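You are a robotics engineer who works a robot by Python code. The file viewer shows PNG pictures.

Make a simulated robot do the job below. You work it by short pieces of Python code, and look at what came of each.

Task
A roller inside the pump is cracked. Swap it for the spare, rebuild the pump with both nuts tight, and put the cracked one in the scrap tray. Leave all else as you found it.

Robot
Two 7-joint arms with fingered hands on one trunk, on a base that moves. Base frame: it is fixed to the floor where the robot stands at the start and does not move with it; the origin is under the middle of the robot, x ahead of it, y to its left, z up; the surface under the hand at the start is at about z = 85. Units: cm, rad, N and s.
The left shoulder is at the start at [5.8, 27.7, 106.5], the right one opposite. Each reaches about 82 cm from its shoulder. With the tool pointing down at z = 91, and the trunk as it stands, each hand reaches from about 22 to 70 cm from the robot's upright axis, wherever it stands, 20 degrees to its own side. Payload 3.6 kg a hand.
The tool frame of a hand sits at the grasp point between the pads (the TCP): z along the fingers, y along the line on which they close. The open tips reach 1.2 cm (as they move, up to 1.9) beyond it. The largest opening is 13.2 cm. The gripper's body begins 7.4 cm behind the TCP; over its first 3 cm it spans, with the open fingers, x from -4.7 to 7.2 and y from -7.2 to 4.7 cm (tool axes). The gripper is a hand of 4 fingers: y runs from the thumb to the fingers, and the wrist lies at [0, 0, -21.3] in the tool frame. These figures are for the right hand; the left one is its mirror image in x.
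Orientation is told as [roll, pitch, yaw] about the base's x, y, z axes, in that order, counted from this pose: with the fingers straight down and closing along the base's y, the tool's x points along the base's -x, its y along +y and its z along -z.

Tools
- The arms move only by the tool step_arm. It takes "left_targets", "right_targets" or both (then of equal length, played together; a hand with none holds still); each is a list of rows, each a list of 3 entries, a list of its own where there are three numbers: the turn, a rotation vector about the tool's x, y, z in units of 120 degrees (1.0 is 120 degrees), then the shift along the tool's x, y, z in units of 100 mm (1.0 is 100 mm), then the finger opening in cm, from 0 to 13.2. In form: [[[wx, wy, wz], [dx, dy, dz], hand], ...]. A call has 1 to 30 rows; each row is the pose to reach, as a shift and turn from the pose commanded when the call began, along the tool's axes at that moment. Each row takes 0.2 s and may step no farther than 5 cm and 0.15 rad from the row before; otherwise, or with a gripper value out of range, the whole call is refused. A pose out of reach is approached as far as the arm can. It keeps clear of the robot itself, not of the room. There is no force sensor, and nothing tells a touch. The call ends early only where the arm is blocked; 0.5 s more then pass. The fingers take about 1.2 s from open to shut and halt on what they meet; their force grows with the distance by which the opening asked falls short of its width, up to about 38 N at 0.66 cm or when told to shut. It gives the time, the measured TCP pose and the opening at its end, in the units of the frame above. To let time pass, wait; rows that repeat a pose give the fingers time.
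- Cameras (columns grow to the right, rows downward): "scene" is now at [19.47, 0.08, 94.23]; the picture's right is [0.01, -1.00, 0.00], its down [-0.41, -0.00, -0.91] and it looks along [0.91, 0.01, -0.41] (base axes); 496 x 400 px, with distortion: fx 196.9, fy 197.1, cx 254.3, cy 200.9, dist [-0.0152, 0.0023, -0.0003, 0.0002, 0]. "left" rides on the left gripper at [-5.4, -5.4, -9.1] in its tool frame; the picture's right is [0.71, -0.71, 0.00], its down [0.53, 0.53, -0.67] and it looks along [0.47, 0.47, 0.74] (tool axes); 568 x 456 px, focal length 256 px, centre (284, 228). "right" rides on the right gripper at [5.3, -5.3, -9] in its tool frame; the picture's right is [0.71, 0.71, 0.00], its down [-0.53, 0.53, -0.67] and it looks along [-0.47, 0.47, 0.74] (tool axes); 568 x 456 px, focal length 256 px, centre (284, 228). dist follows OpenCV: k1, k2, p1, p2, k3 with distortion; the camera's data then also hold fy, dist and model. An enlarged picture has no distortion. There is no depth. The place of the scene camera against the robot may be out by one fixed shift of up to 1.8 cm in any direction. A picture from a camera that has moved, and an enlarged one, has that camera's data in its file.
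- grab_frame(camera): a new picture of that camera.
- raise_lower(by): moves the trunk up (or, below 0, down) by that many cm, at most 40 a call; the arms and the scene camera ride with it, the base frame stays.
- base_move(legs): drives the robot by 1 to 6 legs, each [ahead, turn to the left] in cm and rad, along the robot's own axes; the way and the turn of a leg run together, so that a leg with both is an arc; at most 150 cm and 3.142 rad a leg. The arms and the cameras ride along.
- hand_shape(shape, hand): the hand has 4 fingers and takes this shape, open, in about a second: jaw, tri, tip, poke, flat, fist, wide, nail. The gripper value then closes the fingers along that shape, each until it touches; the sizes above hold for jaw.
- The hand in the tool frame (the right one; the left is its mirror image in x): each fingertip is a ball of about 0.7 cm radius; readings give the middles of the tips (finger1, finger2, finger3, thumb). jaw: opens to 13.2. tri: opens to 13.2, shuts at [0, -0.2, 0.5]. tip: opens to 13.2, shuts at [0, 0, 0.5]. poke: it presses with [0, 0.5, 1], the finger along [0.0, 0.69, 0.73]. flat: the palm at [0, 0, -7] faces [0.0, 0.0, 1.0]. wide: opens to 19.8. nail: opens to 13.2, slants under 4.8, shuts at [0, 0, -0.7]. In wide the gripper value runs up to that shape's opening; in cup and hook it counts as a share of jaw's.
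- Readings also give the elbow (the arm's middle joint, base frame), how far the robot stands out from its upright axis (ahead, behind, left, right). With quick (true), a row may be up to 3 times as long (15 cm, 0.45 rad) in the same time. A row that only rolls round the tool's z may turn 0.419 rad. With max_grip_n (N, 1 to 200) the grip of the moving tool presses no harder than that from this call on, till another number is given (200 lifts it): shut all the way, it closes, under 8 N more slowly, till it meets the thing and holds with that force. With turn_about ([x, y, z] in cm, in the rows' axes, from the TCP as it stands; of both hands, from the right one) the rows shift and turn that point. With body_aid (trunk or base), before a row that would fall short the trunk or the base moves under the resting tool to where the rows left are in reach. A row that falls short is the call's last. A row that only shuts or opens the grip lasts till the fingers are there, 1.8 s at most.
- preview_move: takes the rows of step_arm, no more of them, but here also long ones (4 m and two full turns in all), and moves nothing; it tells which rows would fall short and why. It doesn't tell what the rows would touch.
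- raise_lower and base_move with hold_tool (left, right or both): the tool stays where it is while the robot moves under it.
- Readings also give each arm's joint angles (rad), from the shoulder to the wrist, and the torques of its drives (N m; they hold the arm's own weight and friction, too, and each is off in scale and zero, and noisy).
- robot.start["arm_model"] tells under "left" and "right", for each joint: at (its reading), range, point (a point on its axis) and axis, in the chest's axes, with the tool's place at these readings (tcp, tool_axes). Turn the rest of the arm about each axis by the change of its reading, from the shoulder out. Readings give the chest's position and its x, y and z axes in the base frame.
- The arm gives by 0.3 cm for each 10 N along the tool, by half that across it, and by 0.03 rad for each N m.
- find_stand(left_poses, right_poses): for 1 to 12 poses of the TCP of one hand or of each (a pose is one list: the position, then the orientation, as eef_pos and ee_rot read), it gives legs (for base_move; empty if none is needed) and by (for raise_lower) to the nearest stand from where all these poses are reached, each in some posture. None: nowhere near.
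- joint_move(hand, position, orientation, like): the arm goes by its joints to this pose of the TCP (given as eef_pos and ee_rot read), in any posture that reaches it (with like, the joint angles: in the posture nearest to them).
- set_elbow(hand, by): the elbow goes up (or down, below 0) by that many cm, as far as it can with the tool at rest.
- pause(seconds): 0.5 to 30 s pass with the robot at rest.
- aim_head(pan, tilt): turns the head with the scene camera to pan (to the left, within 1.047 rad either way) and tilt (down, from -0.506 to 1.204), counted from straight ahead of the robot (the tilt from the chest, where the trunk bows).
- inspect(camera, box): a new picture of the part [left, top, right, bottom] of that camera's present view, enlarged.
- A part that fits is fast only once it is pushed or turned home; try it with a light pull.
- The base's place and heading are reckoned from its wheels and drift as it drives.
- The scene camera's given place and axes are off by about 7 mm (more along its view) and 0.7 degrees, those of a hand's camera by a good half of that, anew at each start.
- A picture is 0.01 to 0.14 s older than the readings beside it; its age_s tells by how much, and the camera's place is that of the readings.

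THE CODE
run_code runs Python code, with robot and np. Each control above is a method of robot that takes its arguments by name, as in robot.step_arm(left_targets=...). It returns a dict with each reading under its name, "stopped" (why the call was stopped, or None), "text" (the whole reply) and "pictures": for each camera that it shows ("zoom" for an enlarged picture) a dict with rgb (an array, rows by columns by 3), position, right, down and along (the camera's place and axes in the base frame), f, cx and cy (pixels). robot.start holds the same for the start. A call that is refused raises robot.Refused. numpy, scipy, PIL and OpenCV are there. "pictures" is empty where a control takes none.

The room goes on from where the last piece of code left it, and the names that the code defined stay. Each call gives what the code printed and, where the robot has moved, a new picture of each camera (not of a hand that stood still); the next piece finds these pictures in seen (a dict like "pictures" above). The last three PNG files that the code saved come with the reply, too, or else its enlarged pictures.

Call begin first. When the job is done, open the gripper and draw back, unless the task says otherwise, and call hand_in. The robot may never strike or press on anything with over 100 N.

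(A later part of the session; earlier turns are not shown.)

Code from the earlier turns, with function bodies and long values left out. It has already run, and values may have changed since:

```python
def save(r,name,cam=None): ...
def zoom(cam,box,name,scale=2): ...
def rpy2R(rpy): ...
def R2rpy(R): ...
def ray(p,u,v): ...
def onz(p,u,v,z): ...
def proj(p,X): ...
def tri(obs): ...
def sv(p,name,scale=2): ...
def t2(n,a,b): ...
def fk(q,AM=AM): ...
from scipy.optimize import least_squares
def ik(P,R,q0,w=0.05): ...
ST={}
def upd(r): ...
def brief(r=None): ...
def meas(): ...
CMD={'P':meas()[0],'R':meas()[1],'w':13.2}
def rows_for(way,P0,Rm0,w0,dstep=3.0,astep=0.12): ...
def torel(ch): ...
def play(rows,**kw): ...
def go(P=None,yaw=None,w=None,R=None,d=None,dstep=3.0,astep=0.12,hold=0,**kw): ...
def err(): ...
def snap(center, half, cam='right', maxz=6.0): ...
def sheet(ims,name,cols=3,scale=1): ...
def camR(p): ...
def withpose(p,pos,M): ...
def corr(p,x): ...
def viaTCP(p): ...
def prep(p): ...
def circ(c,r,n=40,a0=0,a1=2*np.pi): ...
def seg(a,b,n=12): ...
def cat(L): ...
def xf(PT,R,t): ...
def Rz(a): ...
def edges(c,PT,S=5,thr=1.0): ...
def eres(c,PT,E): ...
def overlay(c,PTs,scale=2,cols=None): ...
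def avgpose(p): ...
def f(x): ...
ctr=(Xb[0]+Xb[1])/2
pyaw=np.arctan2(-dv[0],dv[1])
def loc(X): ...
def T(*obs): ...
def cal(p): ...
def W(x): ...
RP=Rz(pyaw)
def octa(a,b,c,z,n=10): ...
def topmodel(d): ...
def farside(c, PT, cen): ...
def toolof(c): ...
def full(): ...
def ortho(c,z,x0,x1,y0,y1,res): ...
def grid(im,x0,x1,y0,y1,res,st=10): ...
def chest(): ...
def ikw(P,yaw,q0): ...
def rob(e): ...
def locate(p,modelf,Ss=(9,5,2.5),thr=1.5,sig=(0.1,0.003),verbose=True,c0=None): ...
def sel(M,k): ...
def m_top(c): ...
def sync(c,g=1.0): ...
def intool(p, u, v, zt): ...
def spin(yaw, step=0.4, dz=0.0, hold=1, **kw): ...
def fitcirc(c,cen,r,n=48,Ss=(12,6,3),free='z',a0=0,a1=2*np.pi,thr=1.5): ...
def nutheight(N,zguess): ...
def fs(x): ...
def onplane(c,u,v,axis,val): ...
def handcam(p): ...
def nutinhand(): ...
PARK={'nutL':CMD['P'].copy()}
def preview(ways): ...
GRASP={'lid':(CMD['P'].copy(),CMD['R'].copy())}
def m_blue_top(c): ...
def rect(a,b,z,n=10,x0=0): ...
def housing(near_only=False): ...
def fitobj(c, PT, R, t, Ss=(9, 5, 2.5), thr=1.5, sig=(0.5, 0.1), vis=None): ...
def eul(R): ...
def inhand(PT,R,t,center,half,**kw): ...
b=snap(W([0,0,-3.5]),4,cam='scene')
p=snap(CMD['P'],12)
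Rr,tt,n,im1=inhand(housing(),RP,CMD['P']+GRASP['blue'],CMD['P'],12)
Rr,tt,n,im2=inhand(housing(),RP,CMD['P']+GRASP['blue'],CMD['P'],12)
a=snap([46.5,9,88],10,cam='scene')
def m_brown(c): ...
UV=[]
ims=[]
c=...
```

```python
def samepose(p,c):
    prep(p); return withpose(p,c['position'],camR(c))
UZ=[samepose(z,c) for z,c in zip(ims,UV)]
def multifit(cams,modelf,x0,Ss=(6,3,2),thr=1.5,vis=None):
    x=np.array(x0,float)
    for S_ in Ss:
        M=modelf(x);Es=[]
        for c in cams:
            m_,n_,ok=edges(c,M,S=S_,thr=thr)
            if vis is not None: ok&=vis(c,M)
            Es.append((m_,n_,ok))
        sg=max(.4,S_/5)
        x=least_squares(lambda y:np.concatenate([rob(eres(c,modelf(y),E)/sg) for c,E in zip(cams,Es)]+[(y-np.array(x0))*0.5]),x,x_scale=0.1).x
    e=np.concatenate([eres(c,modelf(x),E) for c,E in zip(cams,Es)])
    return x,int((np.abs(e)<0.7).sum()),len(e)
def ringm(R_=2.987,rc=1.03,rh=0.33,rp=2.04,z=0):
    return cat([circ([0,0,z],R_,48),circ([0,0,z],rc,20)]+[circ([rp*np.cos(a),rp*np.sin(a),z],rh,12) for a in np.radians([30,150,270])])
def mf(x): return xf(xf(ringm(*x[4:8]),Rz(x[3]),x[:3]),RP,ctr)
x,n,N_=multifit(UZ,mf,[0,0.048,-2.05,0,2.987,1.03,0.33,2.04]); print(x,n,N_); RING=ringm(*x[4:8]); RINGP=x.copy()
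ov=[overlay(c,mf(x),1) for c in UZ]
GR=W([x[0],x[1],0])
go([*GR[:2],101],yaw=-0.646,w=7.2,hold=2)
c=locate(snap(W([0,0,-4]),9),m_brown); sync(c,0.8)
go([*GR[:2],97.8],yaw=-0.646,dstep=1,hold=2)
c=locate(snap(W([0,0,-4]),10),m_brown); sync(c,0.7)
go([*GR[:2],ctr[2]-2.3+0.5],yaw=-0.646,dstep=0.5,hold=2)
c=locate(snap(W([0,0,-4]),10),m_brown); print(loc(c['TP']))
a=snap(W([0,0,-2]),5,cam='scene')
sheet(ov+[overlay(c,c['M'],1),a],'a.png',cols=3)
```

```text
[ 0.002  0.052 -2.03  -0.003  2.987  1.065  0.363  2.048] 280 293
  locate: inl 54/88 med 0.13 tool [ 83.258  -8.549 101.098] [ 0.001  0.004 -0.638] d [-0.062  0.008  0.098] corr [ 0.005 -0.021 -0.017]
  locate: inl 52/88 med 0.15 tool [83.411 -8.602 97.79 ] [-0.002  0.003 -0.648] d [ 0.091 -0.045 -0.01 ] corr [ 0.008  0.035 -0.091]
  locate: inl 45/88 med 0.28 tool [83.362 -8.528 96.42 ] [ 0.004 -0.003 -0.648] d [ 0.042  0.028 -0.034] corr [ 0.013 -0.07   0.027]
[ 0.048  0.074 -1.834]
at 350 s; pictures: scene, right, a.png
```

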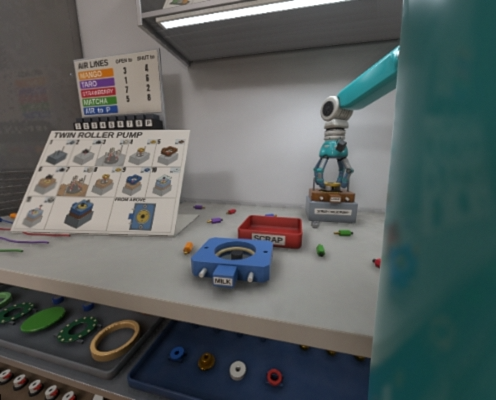

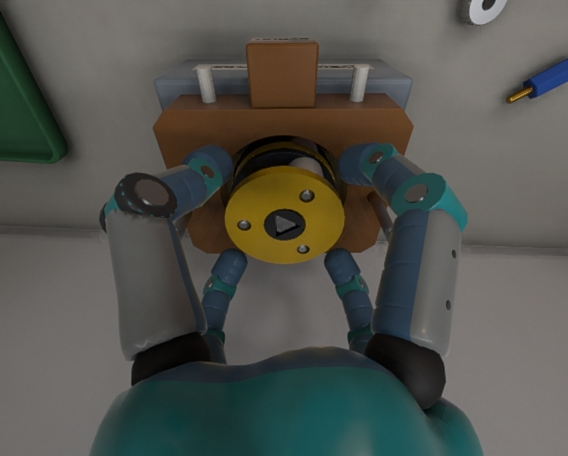

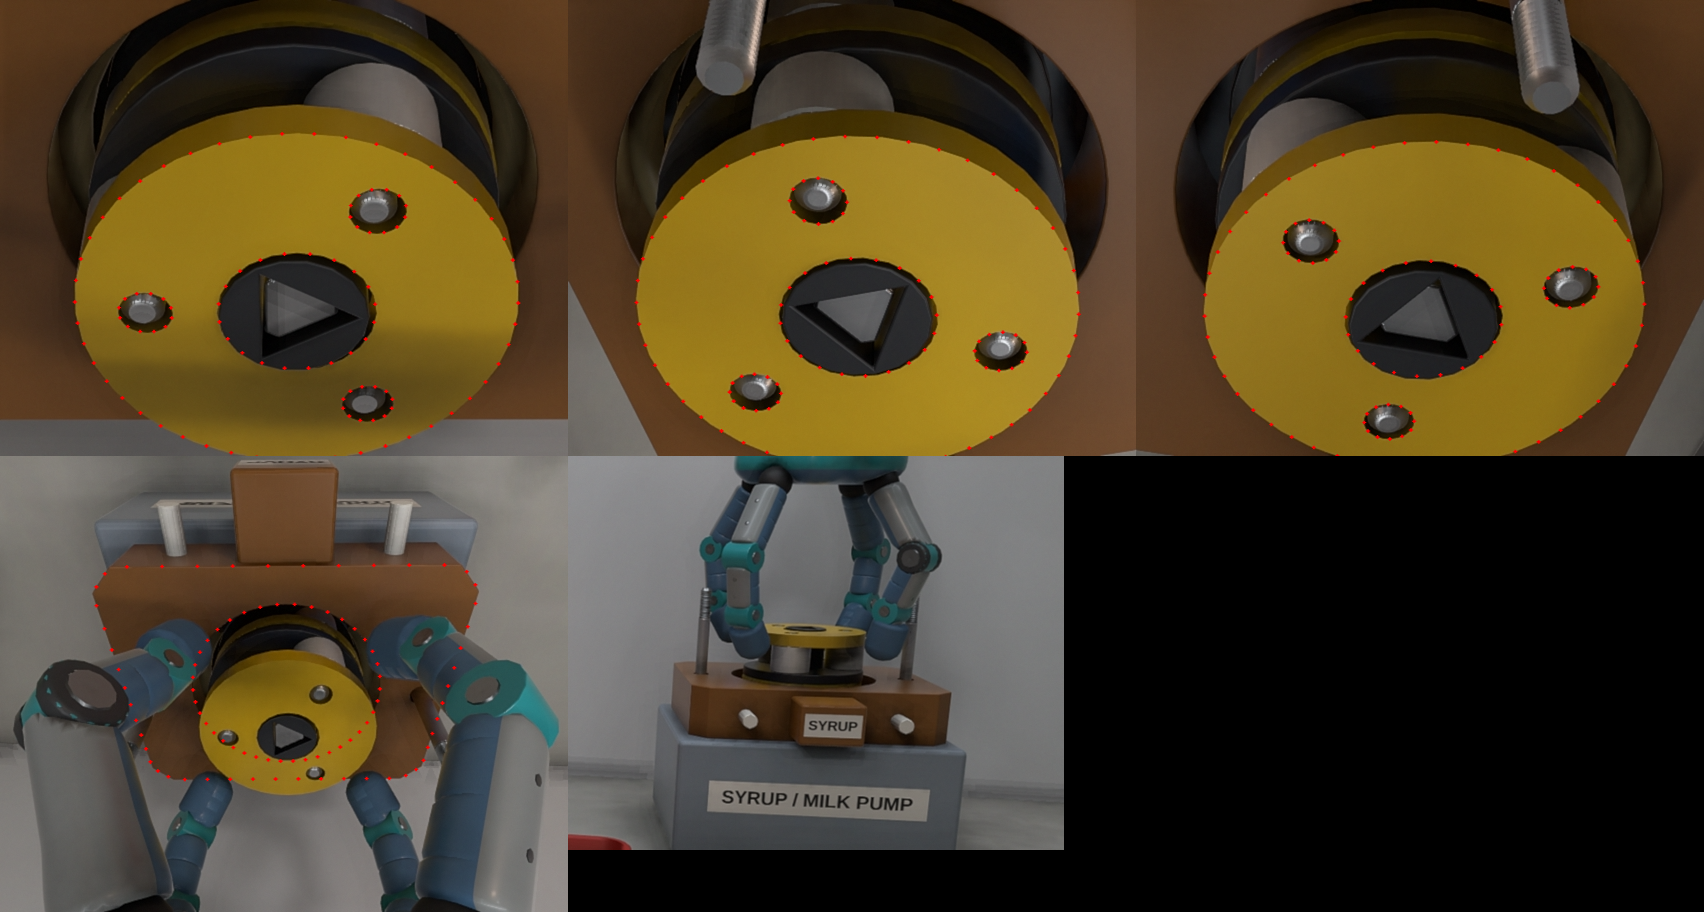

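```python
sync(c,0.6)
go([*GR[:2],ctr[2]-2.03+0.08+0.5],yaw=-0.646,dstep=0.5,hold=2)
Rr,tt,n,im0=inhand(RING,RP,W([0,0.05,-2.03]),CMD['P'],5); print(tt-CMD['P'],eul(Rr),n)
go(w=0,max_grip_n=5,hold=1); print(ST['right_width'],ST['right_fingertips'])
Rr,tt,n,im1=inhand(RING,Rr,tt,CMD['P'],5); print(tt-CMD['P'],eul(Rr),n)
go(d=[0,0,0.3],dstep=0.1,hold=2)
Rr,tt,n,im2=inhand(RING,Rr,tt+[0,0,0.3],CMD['P'],5,Ss=(14,8,4,2.5)); print(tt-CMD['P'],eul(Rr),n,ST['right_width'])
a=snap(W([0,0,-2]),5,cam='scene')
sheet([im0,im1,im2,a],'a.png',cols=2,scale=1.3)
```

```text
[-0.001  0.006 -0.643] [-0.001  0.005  0.001] 99
5.61 [[3.34, -0.01, 0.49], [-0.05, 3.58, 0.46], [-3.53, 0.0, 0.54], [0.02, -3.38, 0.52]]
[ 0.05   0.041 -0.634] [-0.006  0.015 -0.001] 94
[ 0.059  0.045 -0.664] [-0.012  0.024 -0.002] 91 5.61
at 353 s; pictures: scene, right, a.png
```

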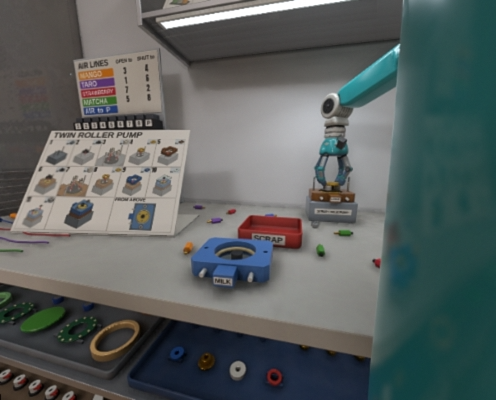

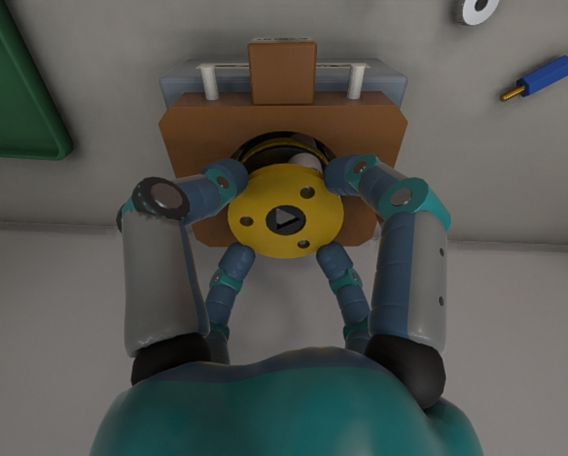

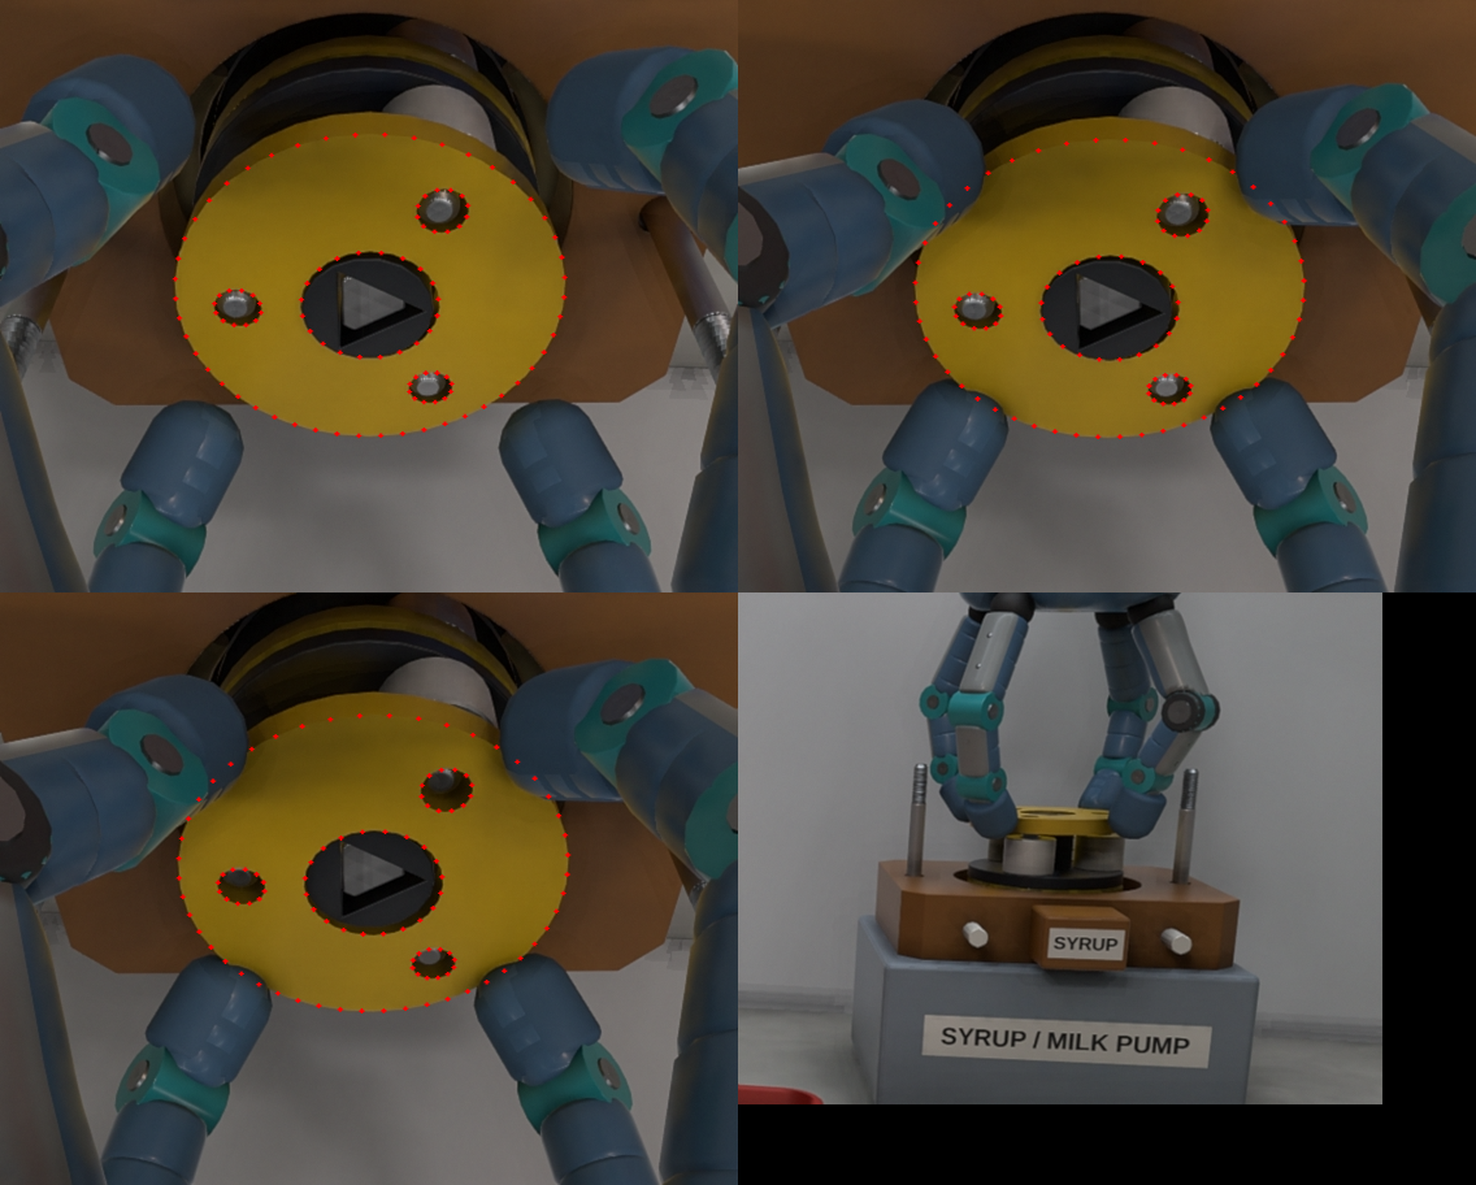

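```python
for k in range(2):
    r=upd(robot.pause(seconds=2.5))
    Rr,tt,n,im1=inhand(RING,Rr,tt,CMD['P'],5,Ss=(14,8,4,2.5)); print(tt-CMD['P'],eul(Rr),n,ST['right_width'])
go(d=[0,0,0.7],dstep=0.15,hold=1)
Rr,tt,n,im2=inhand(RING,Rr,tt+[0,0,0.7],CMD['P'],5,Ss=(14,8,4,2.5)); print(tt-CMD['P'],eul(Rr),n,ST['right_width'])
a=snap(W([0,0,-2]),5,cam='scene')
sheet([im2,a],'a.png',cols=2,scale=1.5)
```

```text
[ 0.058  0.045 -0.661] [-0.013  0.025 -0.002] 94 5.61
[ 0.058  0.045 -0.661] [-0.012  0.025 -0.001] 91 5.61
[ 0.381  0.033 -0.894] [ 0.008  0.172 -0.008] 92 5.26
at 360 s; pictures: scene, right, a.png
```

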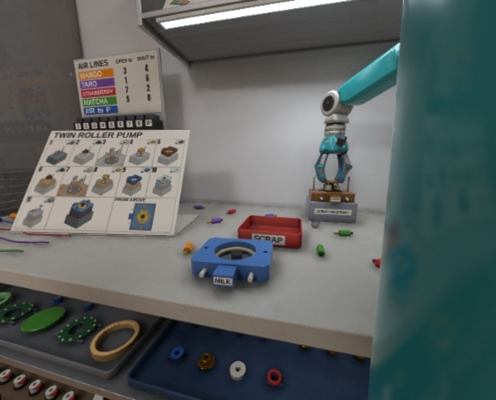

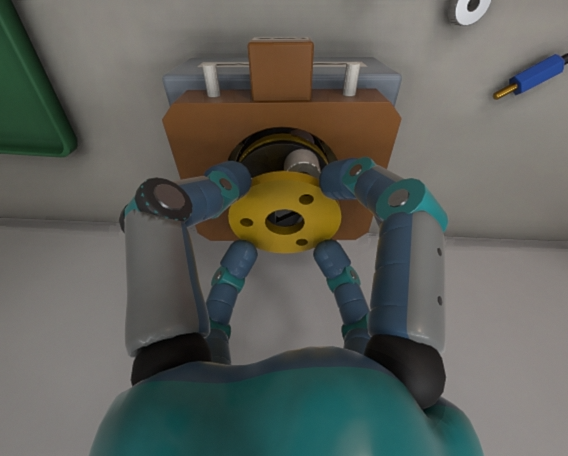

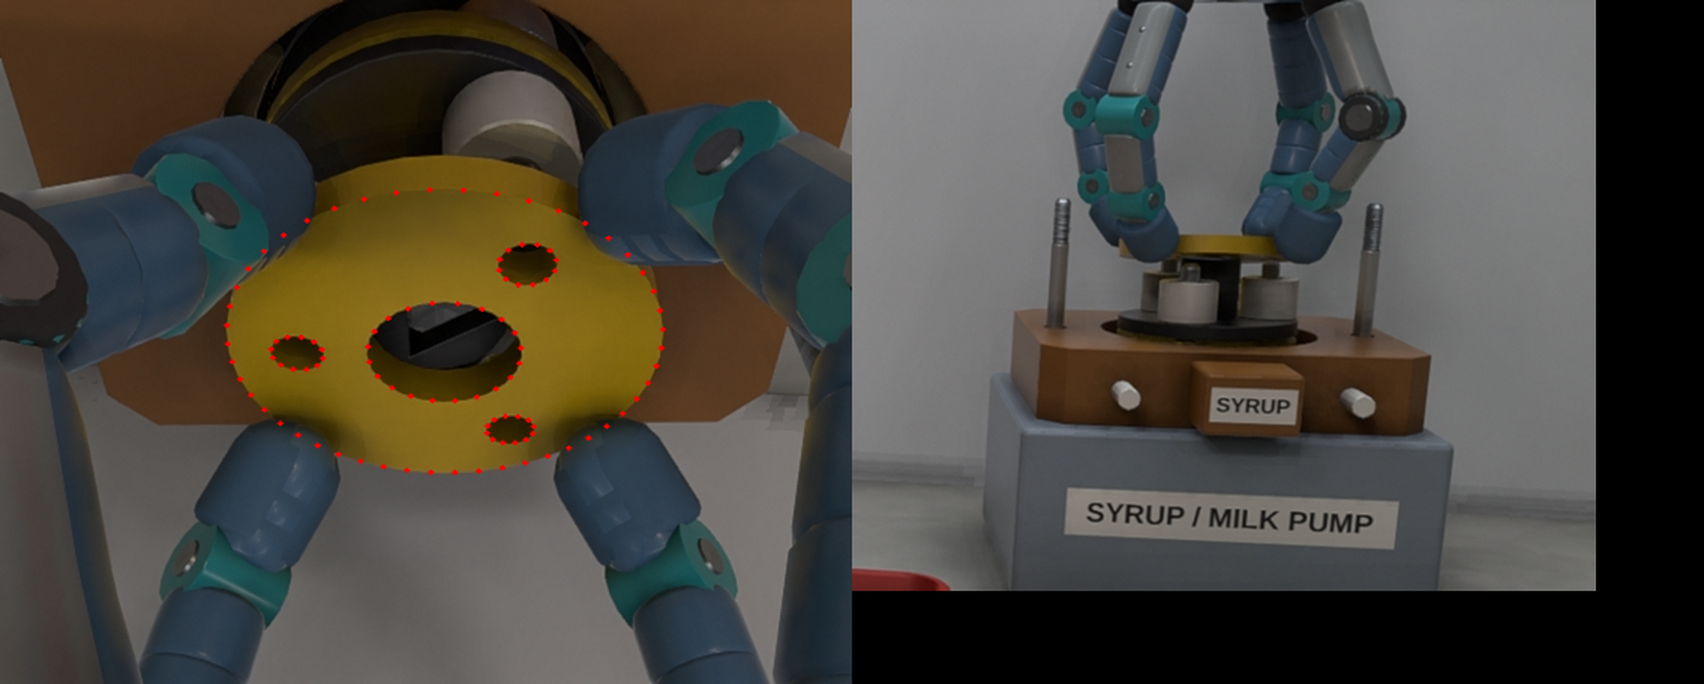

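```python
go(d=[-0.1,0,-0.3],dstep=0.1,hold=1)
Rr,tt,n,im1=inhand(RING,Rr,tt+[-0.1,0,-0.2],CMD['P'],5,Ss=(16,8,4,2.5)); print(tt-CMD['P'],loc(tt),eul(Rr),n,ST['right_width'])
a=snap(W([0,0,-2]),5,cam='scene')
sheet([im1,a],'a.png',cols=2,scale=1.5)
```

```text
[ 0.379  0.017 -0.897] [ 0.281  0.03  -1.647] [ 0.008  0.168 -0.004] 93 5.26
at 361 s; pictures: scene, a.png
```

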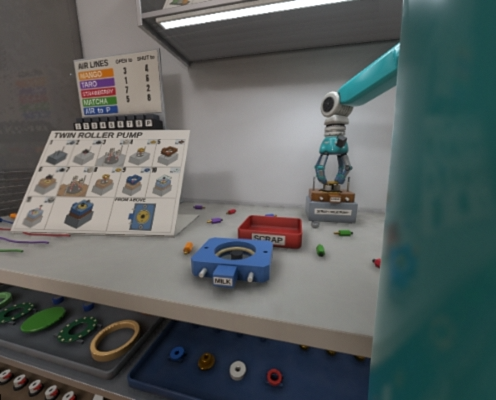

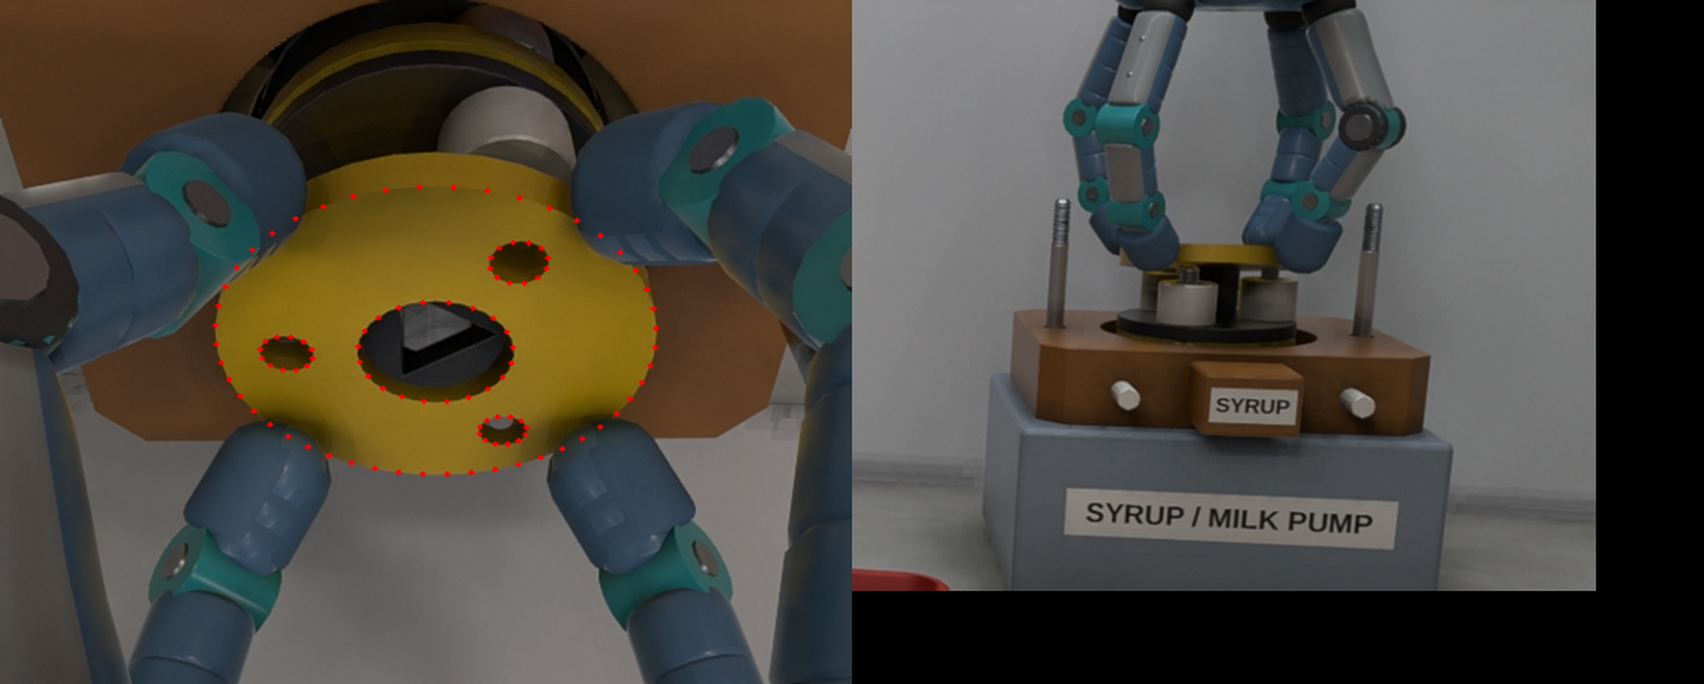

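```python
c=locate(snap(W([0,0,-4]),10),m_brown); print(loc(c['TP']),loc(CMD['P']),err())
go(d=[0,0,-0.15],dstep=0.1,hold=1)
go(w=7.2,hold=2)
c=locate(snap(W([0,0,-4]),10),m_brown); print(loc(c['TP']),loc(CMD['P']),err())
z=samepose(snap(W([0,0,-2]),5),c)
Rr,tt,n,M=fitobj(z,RING,RP,W([0,0.03,-2.03]),Ss=(16,8,4,2.5)); print(loc(tt),eul(Rr),n)
a=snap(W([0,0,-2]),5,cam='scene')
sheet([overlay(z,M,1),a],'a.png',cols=2,scale=1.5)
```

```text
locate: inl 50/88 med 0.20 tool [83.115 -8.513 97.513] [ 0.005 -0.003 -0.649] d [-0.104  0.043  0.009] corr [ 0.011  0.032 -0.054]
[-0.194  0.124 -0.741] [-0.097  0.066 -0.75 ] (array([-0.08 ,  0.067, -0.014]), array([ 0.001, -0.005,  0.   ]))
  locate: inl 51/88 med 0.19 tool [83.189 -8.574 97.284] [ 0.004 -0.002 -0.649] d [-0.03  -0.018 -0.07 ] corr [-0.004 -0.059 -0.038]
[-0.129  0.053 -0.97 ] [-0.097  0.066 -0.9  ] (array([ 0.01 , -0.093, -0.074]), array([ 0.   , -0.003,  0.001]))
[ 0.05   0.053 -2.034] [-0.     0.     0.001] 104
at 363 s; pictures: scene, right, a.png
```

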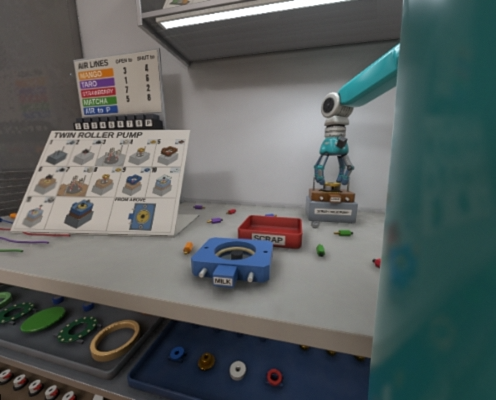

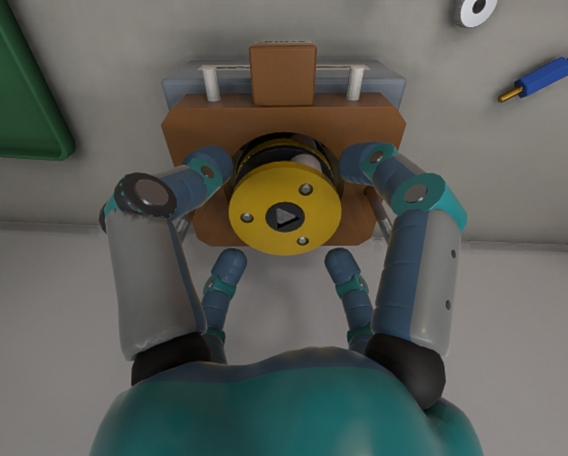

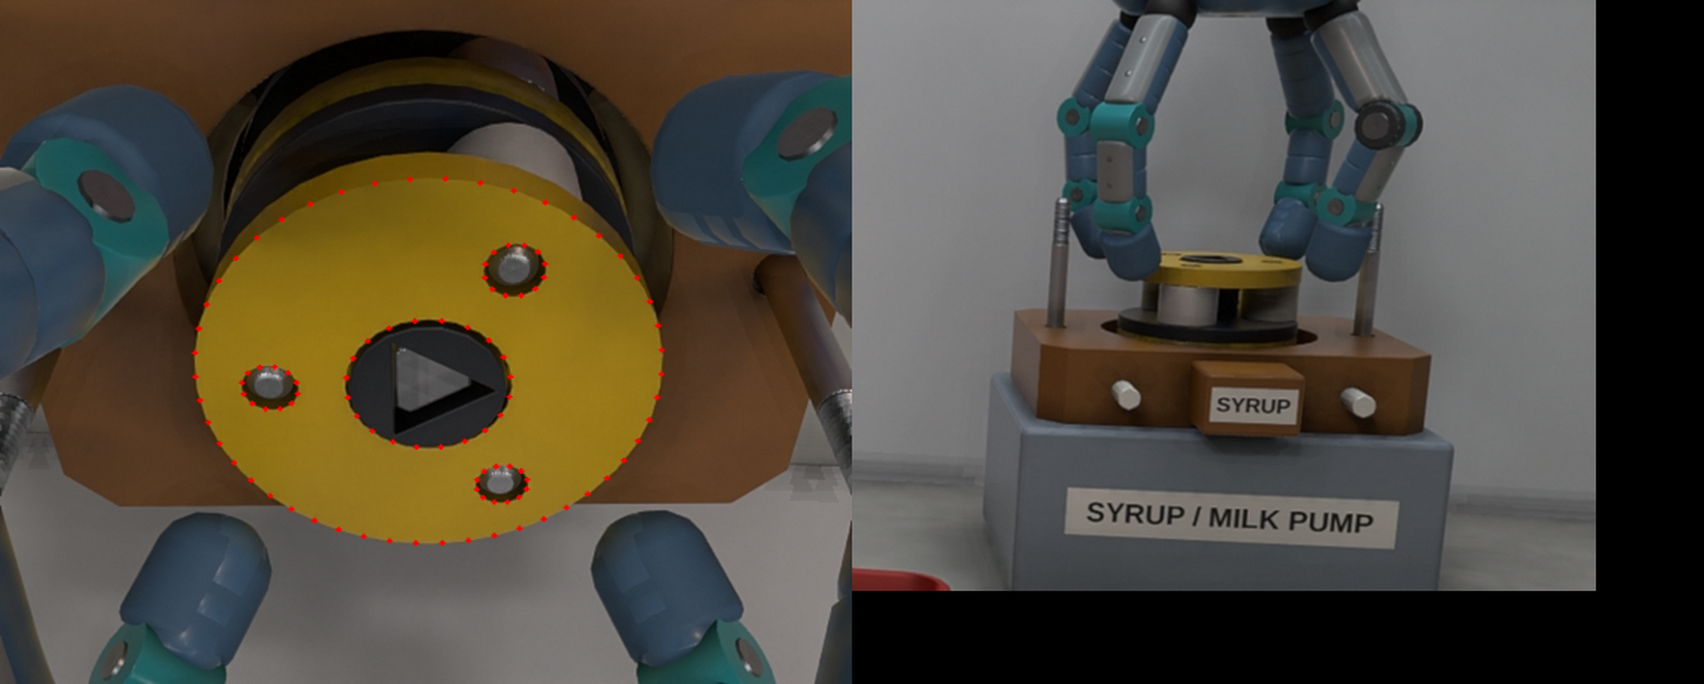

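```python
sync(c,0.7)
GR=W([0.02,0.04,0])
go([*GR[:2],ctr[2]-2.36+0.5],yaw=-0.646,dstep=0.5,hold=2)
c=locate(snap(W([0,0,-4]),10),m_brown); print(loc(c['TP'])); sync(c,0.7)
go([*GR[:2],ctr[2]-2.36+0.5],yaw=-0.646,hold=2)
Rr,tt,n,im0=inhand(RING,RP,W([0.05,0.05,-2.03]),CMD['P'],5); print(tt-CMD['P'],eul(Rr),n)
go(w=0,max_grip_n=5,hold=1); print(ST['right_width'],ST['right_fingertips'])
Rr,tt,n,im1=inhand(RING,Rr,tt,CMD['P'],5); print(tt-CMD['P'],eul(Rr),n)
for dz in (0.25,0.25,0.25,0.5):
    go(d=[0,0,dz],dstep=0.13,hold=1)
    Rr,tt,n,im2=inhand(RING,Rr,tt+[0,0,dz],CMD['P'],5,Ss=(14,8,4,2.5)); print(tt-CMD['P'],eul(Rr),n,ST['right_width'])
    if np.abs(eul(Rr)[:2]).max()>0.06: break
a=snap(W([0,0,-2]),5,cam='scene')
sheet([im2,a],'a.png',cols=2,scale=1.5)
```

```text
locate: inl 52/88 med 0.27 tool [83.237 -8.526 96.289] [-0.004  0.004 -0.64 ] d [-0.102  0.04  -0.105] corr [-0.017  0.042  0.039]
[-0.076  0.094 -1.965]
[-0.014 -0.03  -0.199] [0.001 0.    0.001] 104
5.44 [[3.41, 0.01, 0.53], [0.06, 3.52, 0.57], [-3.51, 0.01, 0.51], [0.01, -3.49, 0.52]]
[ 0.014  0.008 -0.191] [ 0.004 -0.004  0.003] 101
[ 0.019  0.01  -0.18 ] [0.    0.002 0.003] 100 5.52
[ 0.019  0.01  -0.179] [0.    0.002 0.003] 100 5.52
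[ 0.019  0.01  -0.181] [-0.     0.002  0.002] 99 5.52
[ 0.017  0.009 -0.177] [0.001 0.003 0.002] 99 5.52
at 370 s; pictures: scene, right, a.png
```

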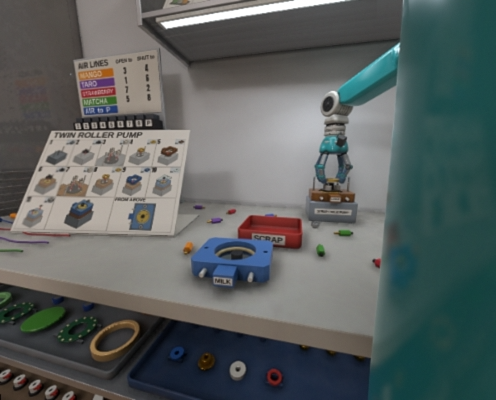

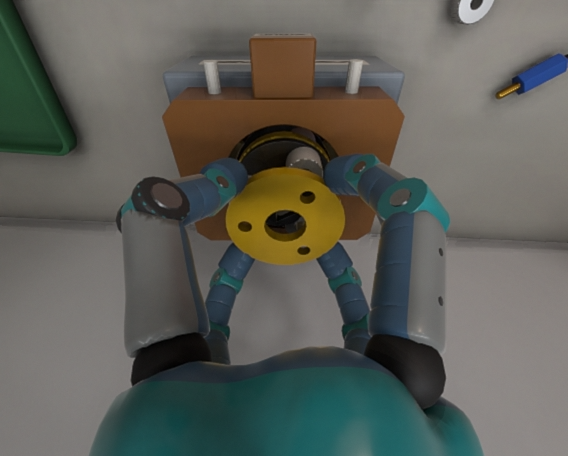

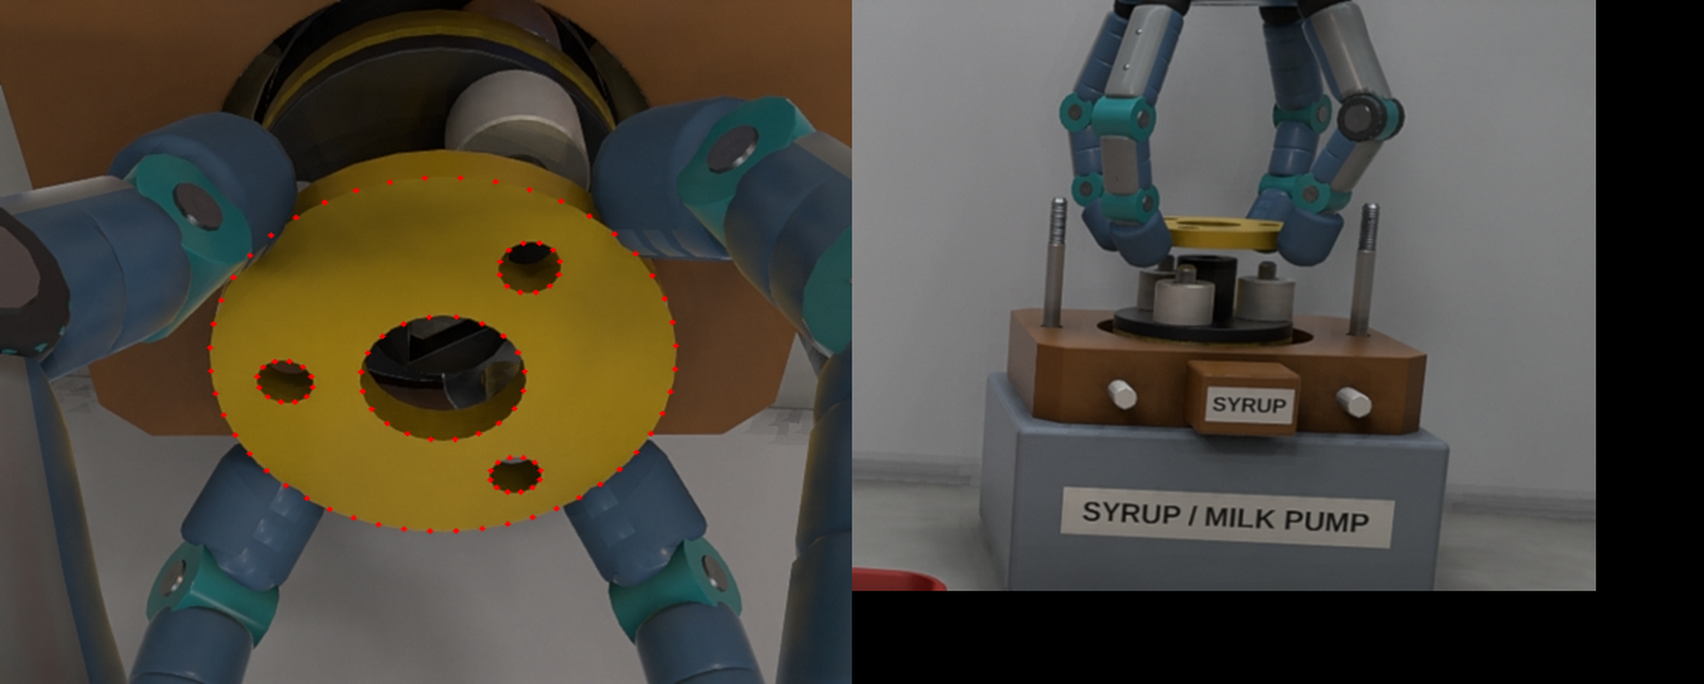

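```python
GRASP['ring']=(tt-CMD['P']).copy()
go([*GR[:2],104.5],dstep=1.0,hold=1)
ims=[];RC=[]
for yaw in (-0.646,0.9,-2.3):
    spin(yaw,step=0.2,hold=2)
    c=locate(snap(W([0,0,-4]),9),m_brown); RC.append(c)
    ims.append(samepose(snap(W([0,0,-3.0]),3.6),c))
spin(-0.646,step=0.2,hold=2)
sv(ims[0],'a.png',2);sv(ims[1],'b.png',2);sv(ims[2],'c.png',2)
UR=ims
```

```text
locate: inl 59/88 med 0.13 tool [ 83.274  -8.492 104.498] [ 0.    -0.003 -0.647] d [-0.065  0.075 -0.002] corr [-0.012  0.046 -0.132]
  locate: inl 45/88 med 0.20 tool [ 83.346  -8.474 104.536] [-0.001  0.002  0.901] d [0.007 0.093 0.036] corr [-0.008  0.    -0.08 ]
  locate: inl 58/88 med 0.16 tool [ 83.278  -8.506 104.576] [ 0.003 -0.003 -2.303] d [-0.061  0.061  0.076] corr [0.01  0.04  0.006]
at 383 s; pictures: scene, right, a.png, b.png, c.png
```

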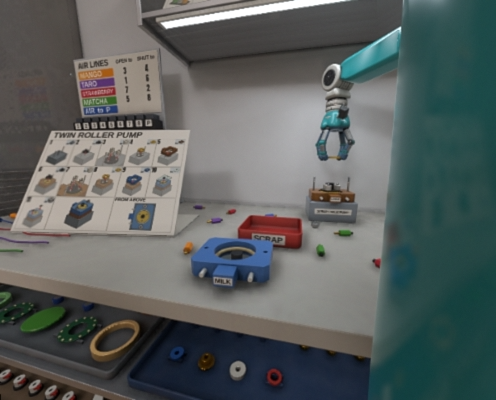

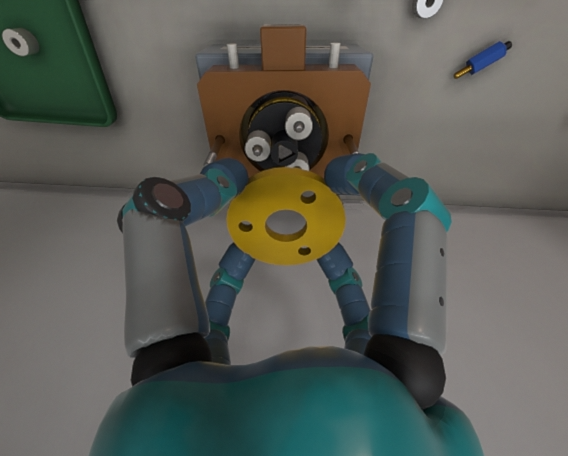

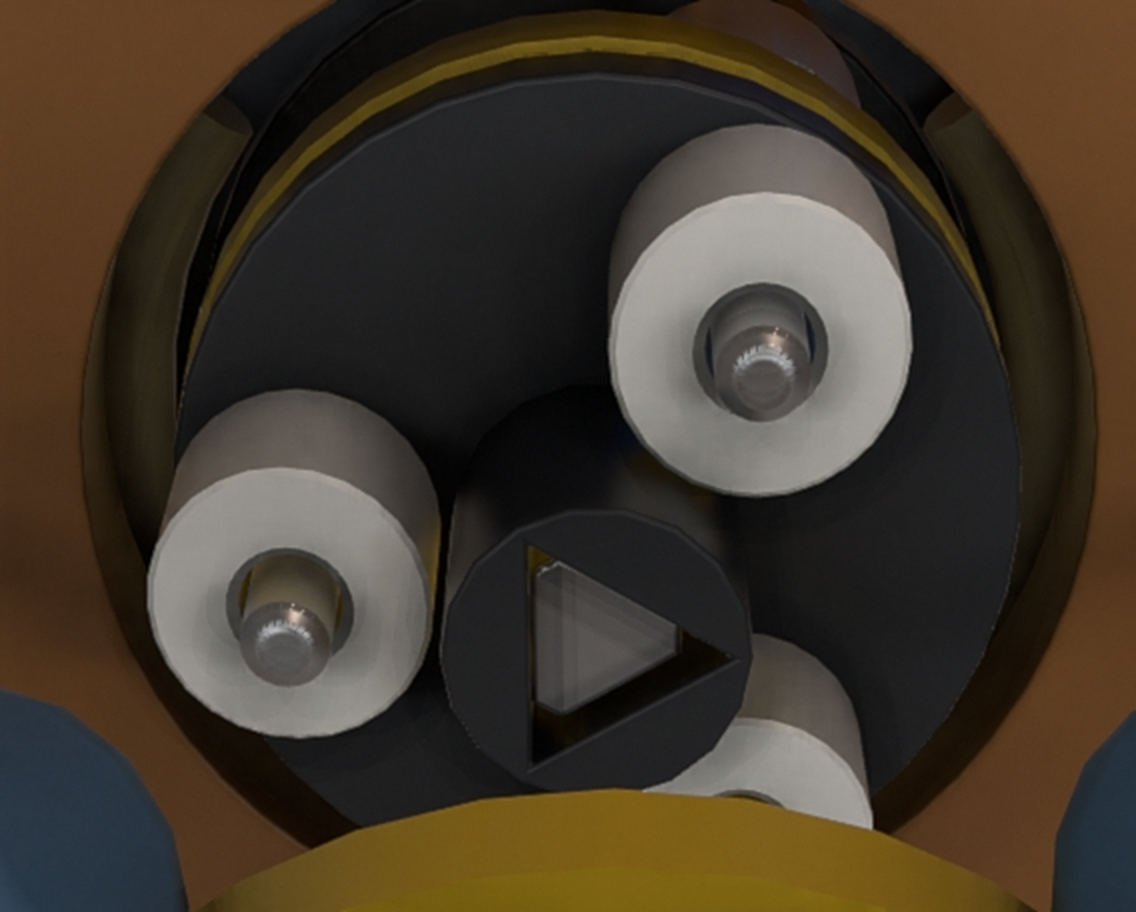

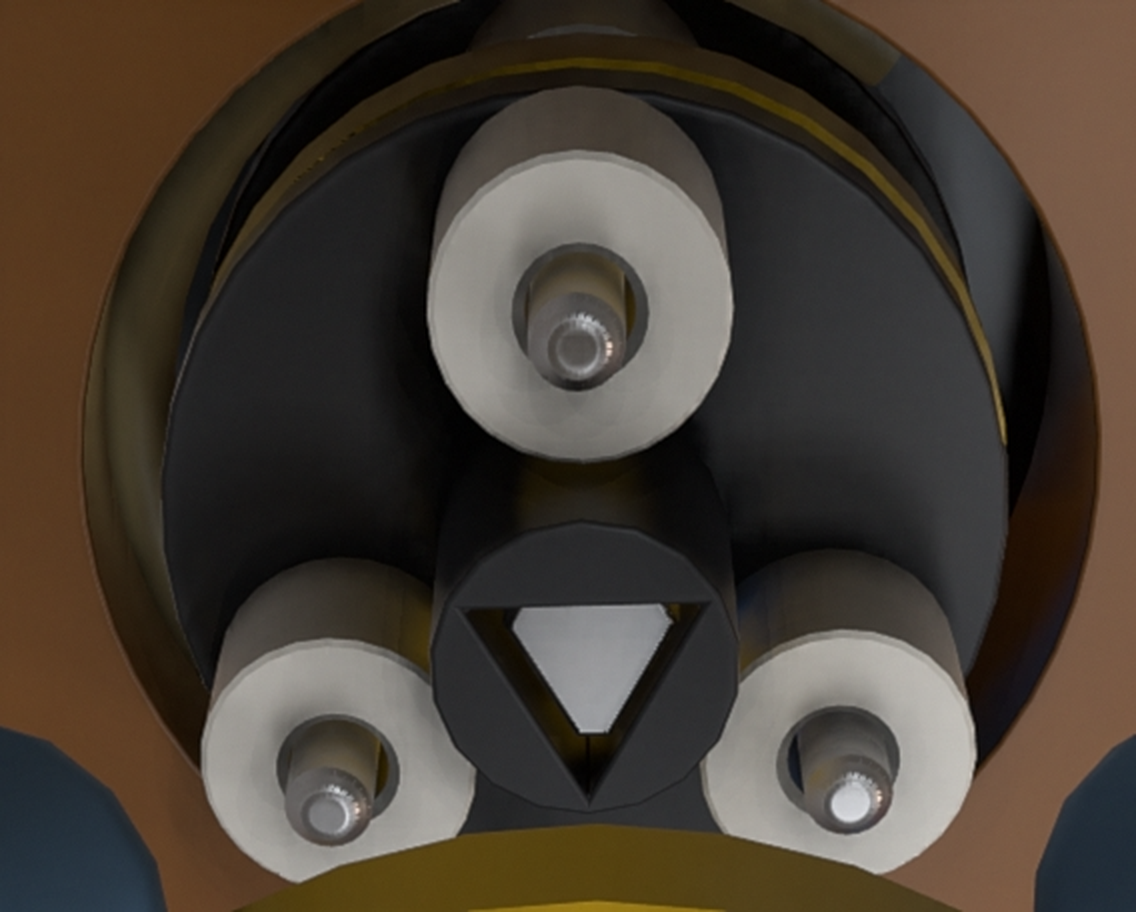

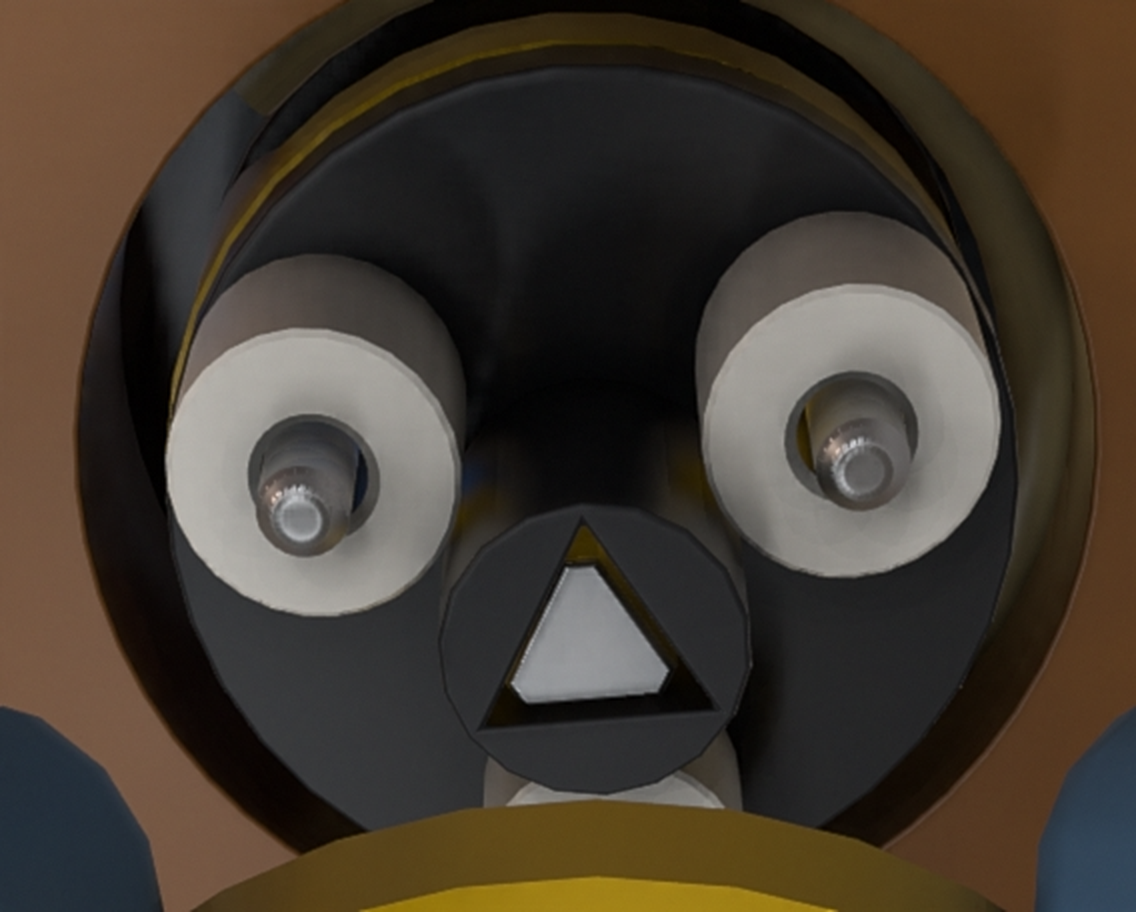

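```python
PA=np.radians([30,150,270])
def wl(PT): return xf(PT,RP,ctr)
x,n,N_=multifit(UR,lambda x:wl(circ(x[:3],x[3],30)),[0,0,-2.03,1.0]); print('hub',x,n,N_); HUB=x
ms=[wl(circ(x[:3],x[3],30))]
for a in PA:
    x,n,N_=multifit(UR,lambda x:wl(cat([circ(x[:3],x[3],30),circ(x[:3],x[4],16)])),[2.05*np.cos(a),2.05*np.sin(a),-2.7,0.95,0.42],Ss=(9,5,3,2)); print('roller',x,n,N_)
    ms.append(wl(cat([circ(x[:3],x[3],30),circ(x[:3],x[4],16)])))
x,n,N_=multifit(UR,lambda x:wl(circ(x[:3],x[3],80)),[0,0,-4.05,2.95],thr=0.6,Ss=(5,3,2)); print('disc',x,n,N_)
m2=wl(circ(x[:3],x[3],80))
pins={'A':[(0,763,377),(1,852,804),(2,297,521)],'B':[(0,285,648),(1,575,350)],'C':[(1,323,814),(2,864,472)]}
for k,o in pins.items():
    X,e=tri([(UR[i],u/2,v/2) for i,u,v in o]); print(k,loc(X),e)
tv=[[(0,738,659),(1,591,807),(2,582,517)],[(0,529,542),(1,712,598),(2,479,729)],[(0,529,771),(1,456,606),(2,719,711)]]
for o in tv:
    X,e=tri([(UR[i],u/2,v/2) for i,u,v in o]); print('tri',loc(X),e)
sv_=[[(1,582,733),(2,597,567)],[(1,608,733),(2,567,567)],[(1,672,621),(2,511,683)],[(1,660,604),(2,525,703)],[(1,523,607),(2,656,694)],[(1,513,625),(2,669,672)]]
for o in sv_:
    X,e=tri([(UR[i],u/2,v/2) for i,u,v in o]); print('shaft',loc(X),e)
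sheet([overlay(c,[cat(ms),m2,wl(circ([0,0,-4.63],2.987,80))],1.4) for c in UR[:2]],'a.png',cols=2)
```

```text
hub [ 0.046  0.052 -1.958  1.008] 48 88
roller [ 1.785  1.054 -2.668  0.952  0.418] 70 93
roller [-1.682  1.089 -2.672  0.952  0.424] 94 126
roller [ 0.024 -1.995 -2.68   0.953  0.421] 83 98
disc [ 0.048  0.055 -4.034  2.964] 107 204
A [-1.746  1.08  -2.038] [0.013, 0.015, 0.007]
B [ 0.05  -1.977 -2.109] [0.015, 0.015]
C [ 1.837  1.068 -2.046] [0.015, 0.015]
tri [ 0.038  0.987 -1.92 ] [0.013, 0.011, 0.011]
tri [-0.759 -0.4   -1.966] [0.034, 0.029, 0.011]
tri [ 0.849 -0.412 -1.959] [0.013, 0.019, 0.019]
shaft [ 0.095  0.563 -2.128] [0.013, 0.013]
shaft [-0.088  0.574 -2.14 ] [0.004, 0.004]
shaft [-0.524 -0.195 -2.15 ] [0.0, 0.0]
shaft [-0.445 -0.328 -2.116] [0.001, 0.001]
shaft [ 0.433 -0.336 -2.106] [0.008, 0.008]
shaft [ 0.516 -0.202 -2.136] [0.004, 0.004]
at 383 s; pictures: a.png
```

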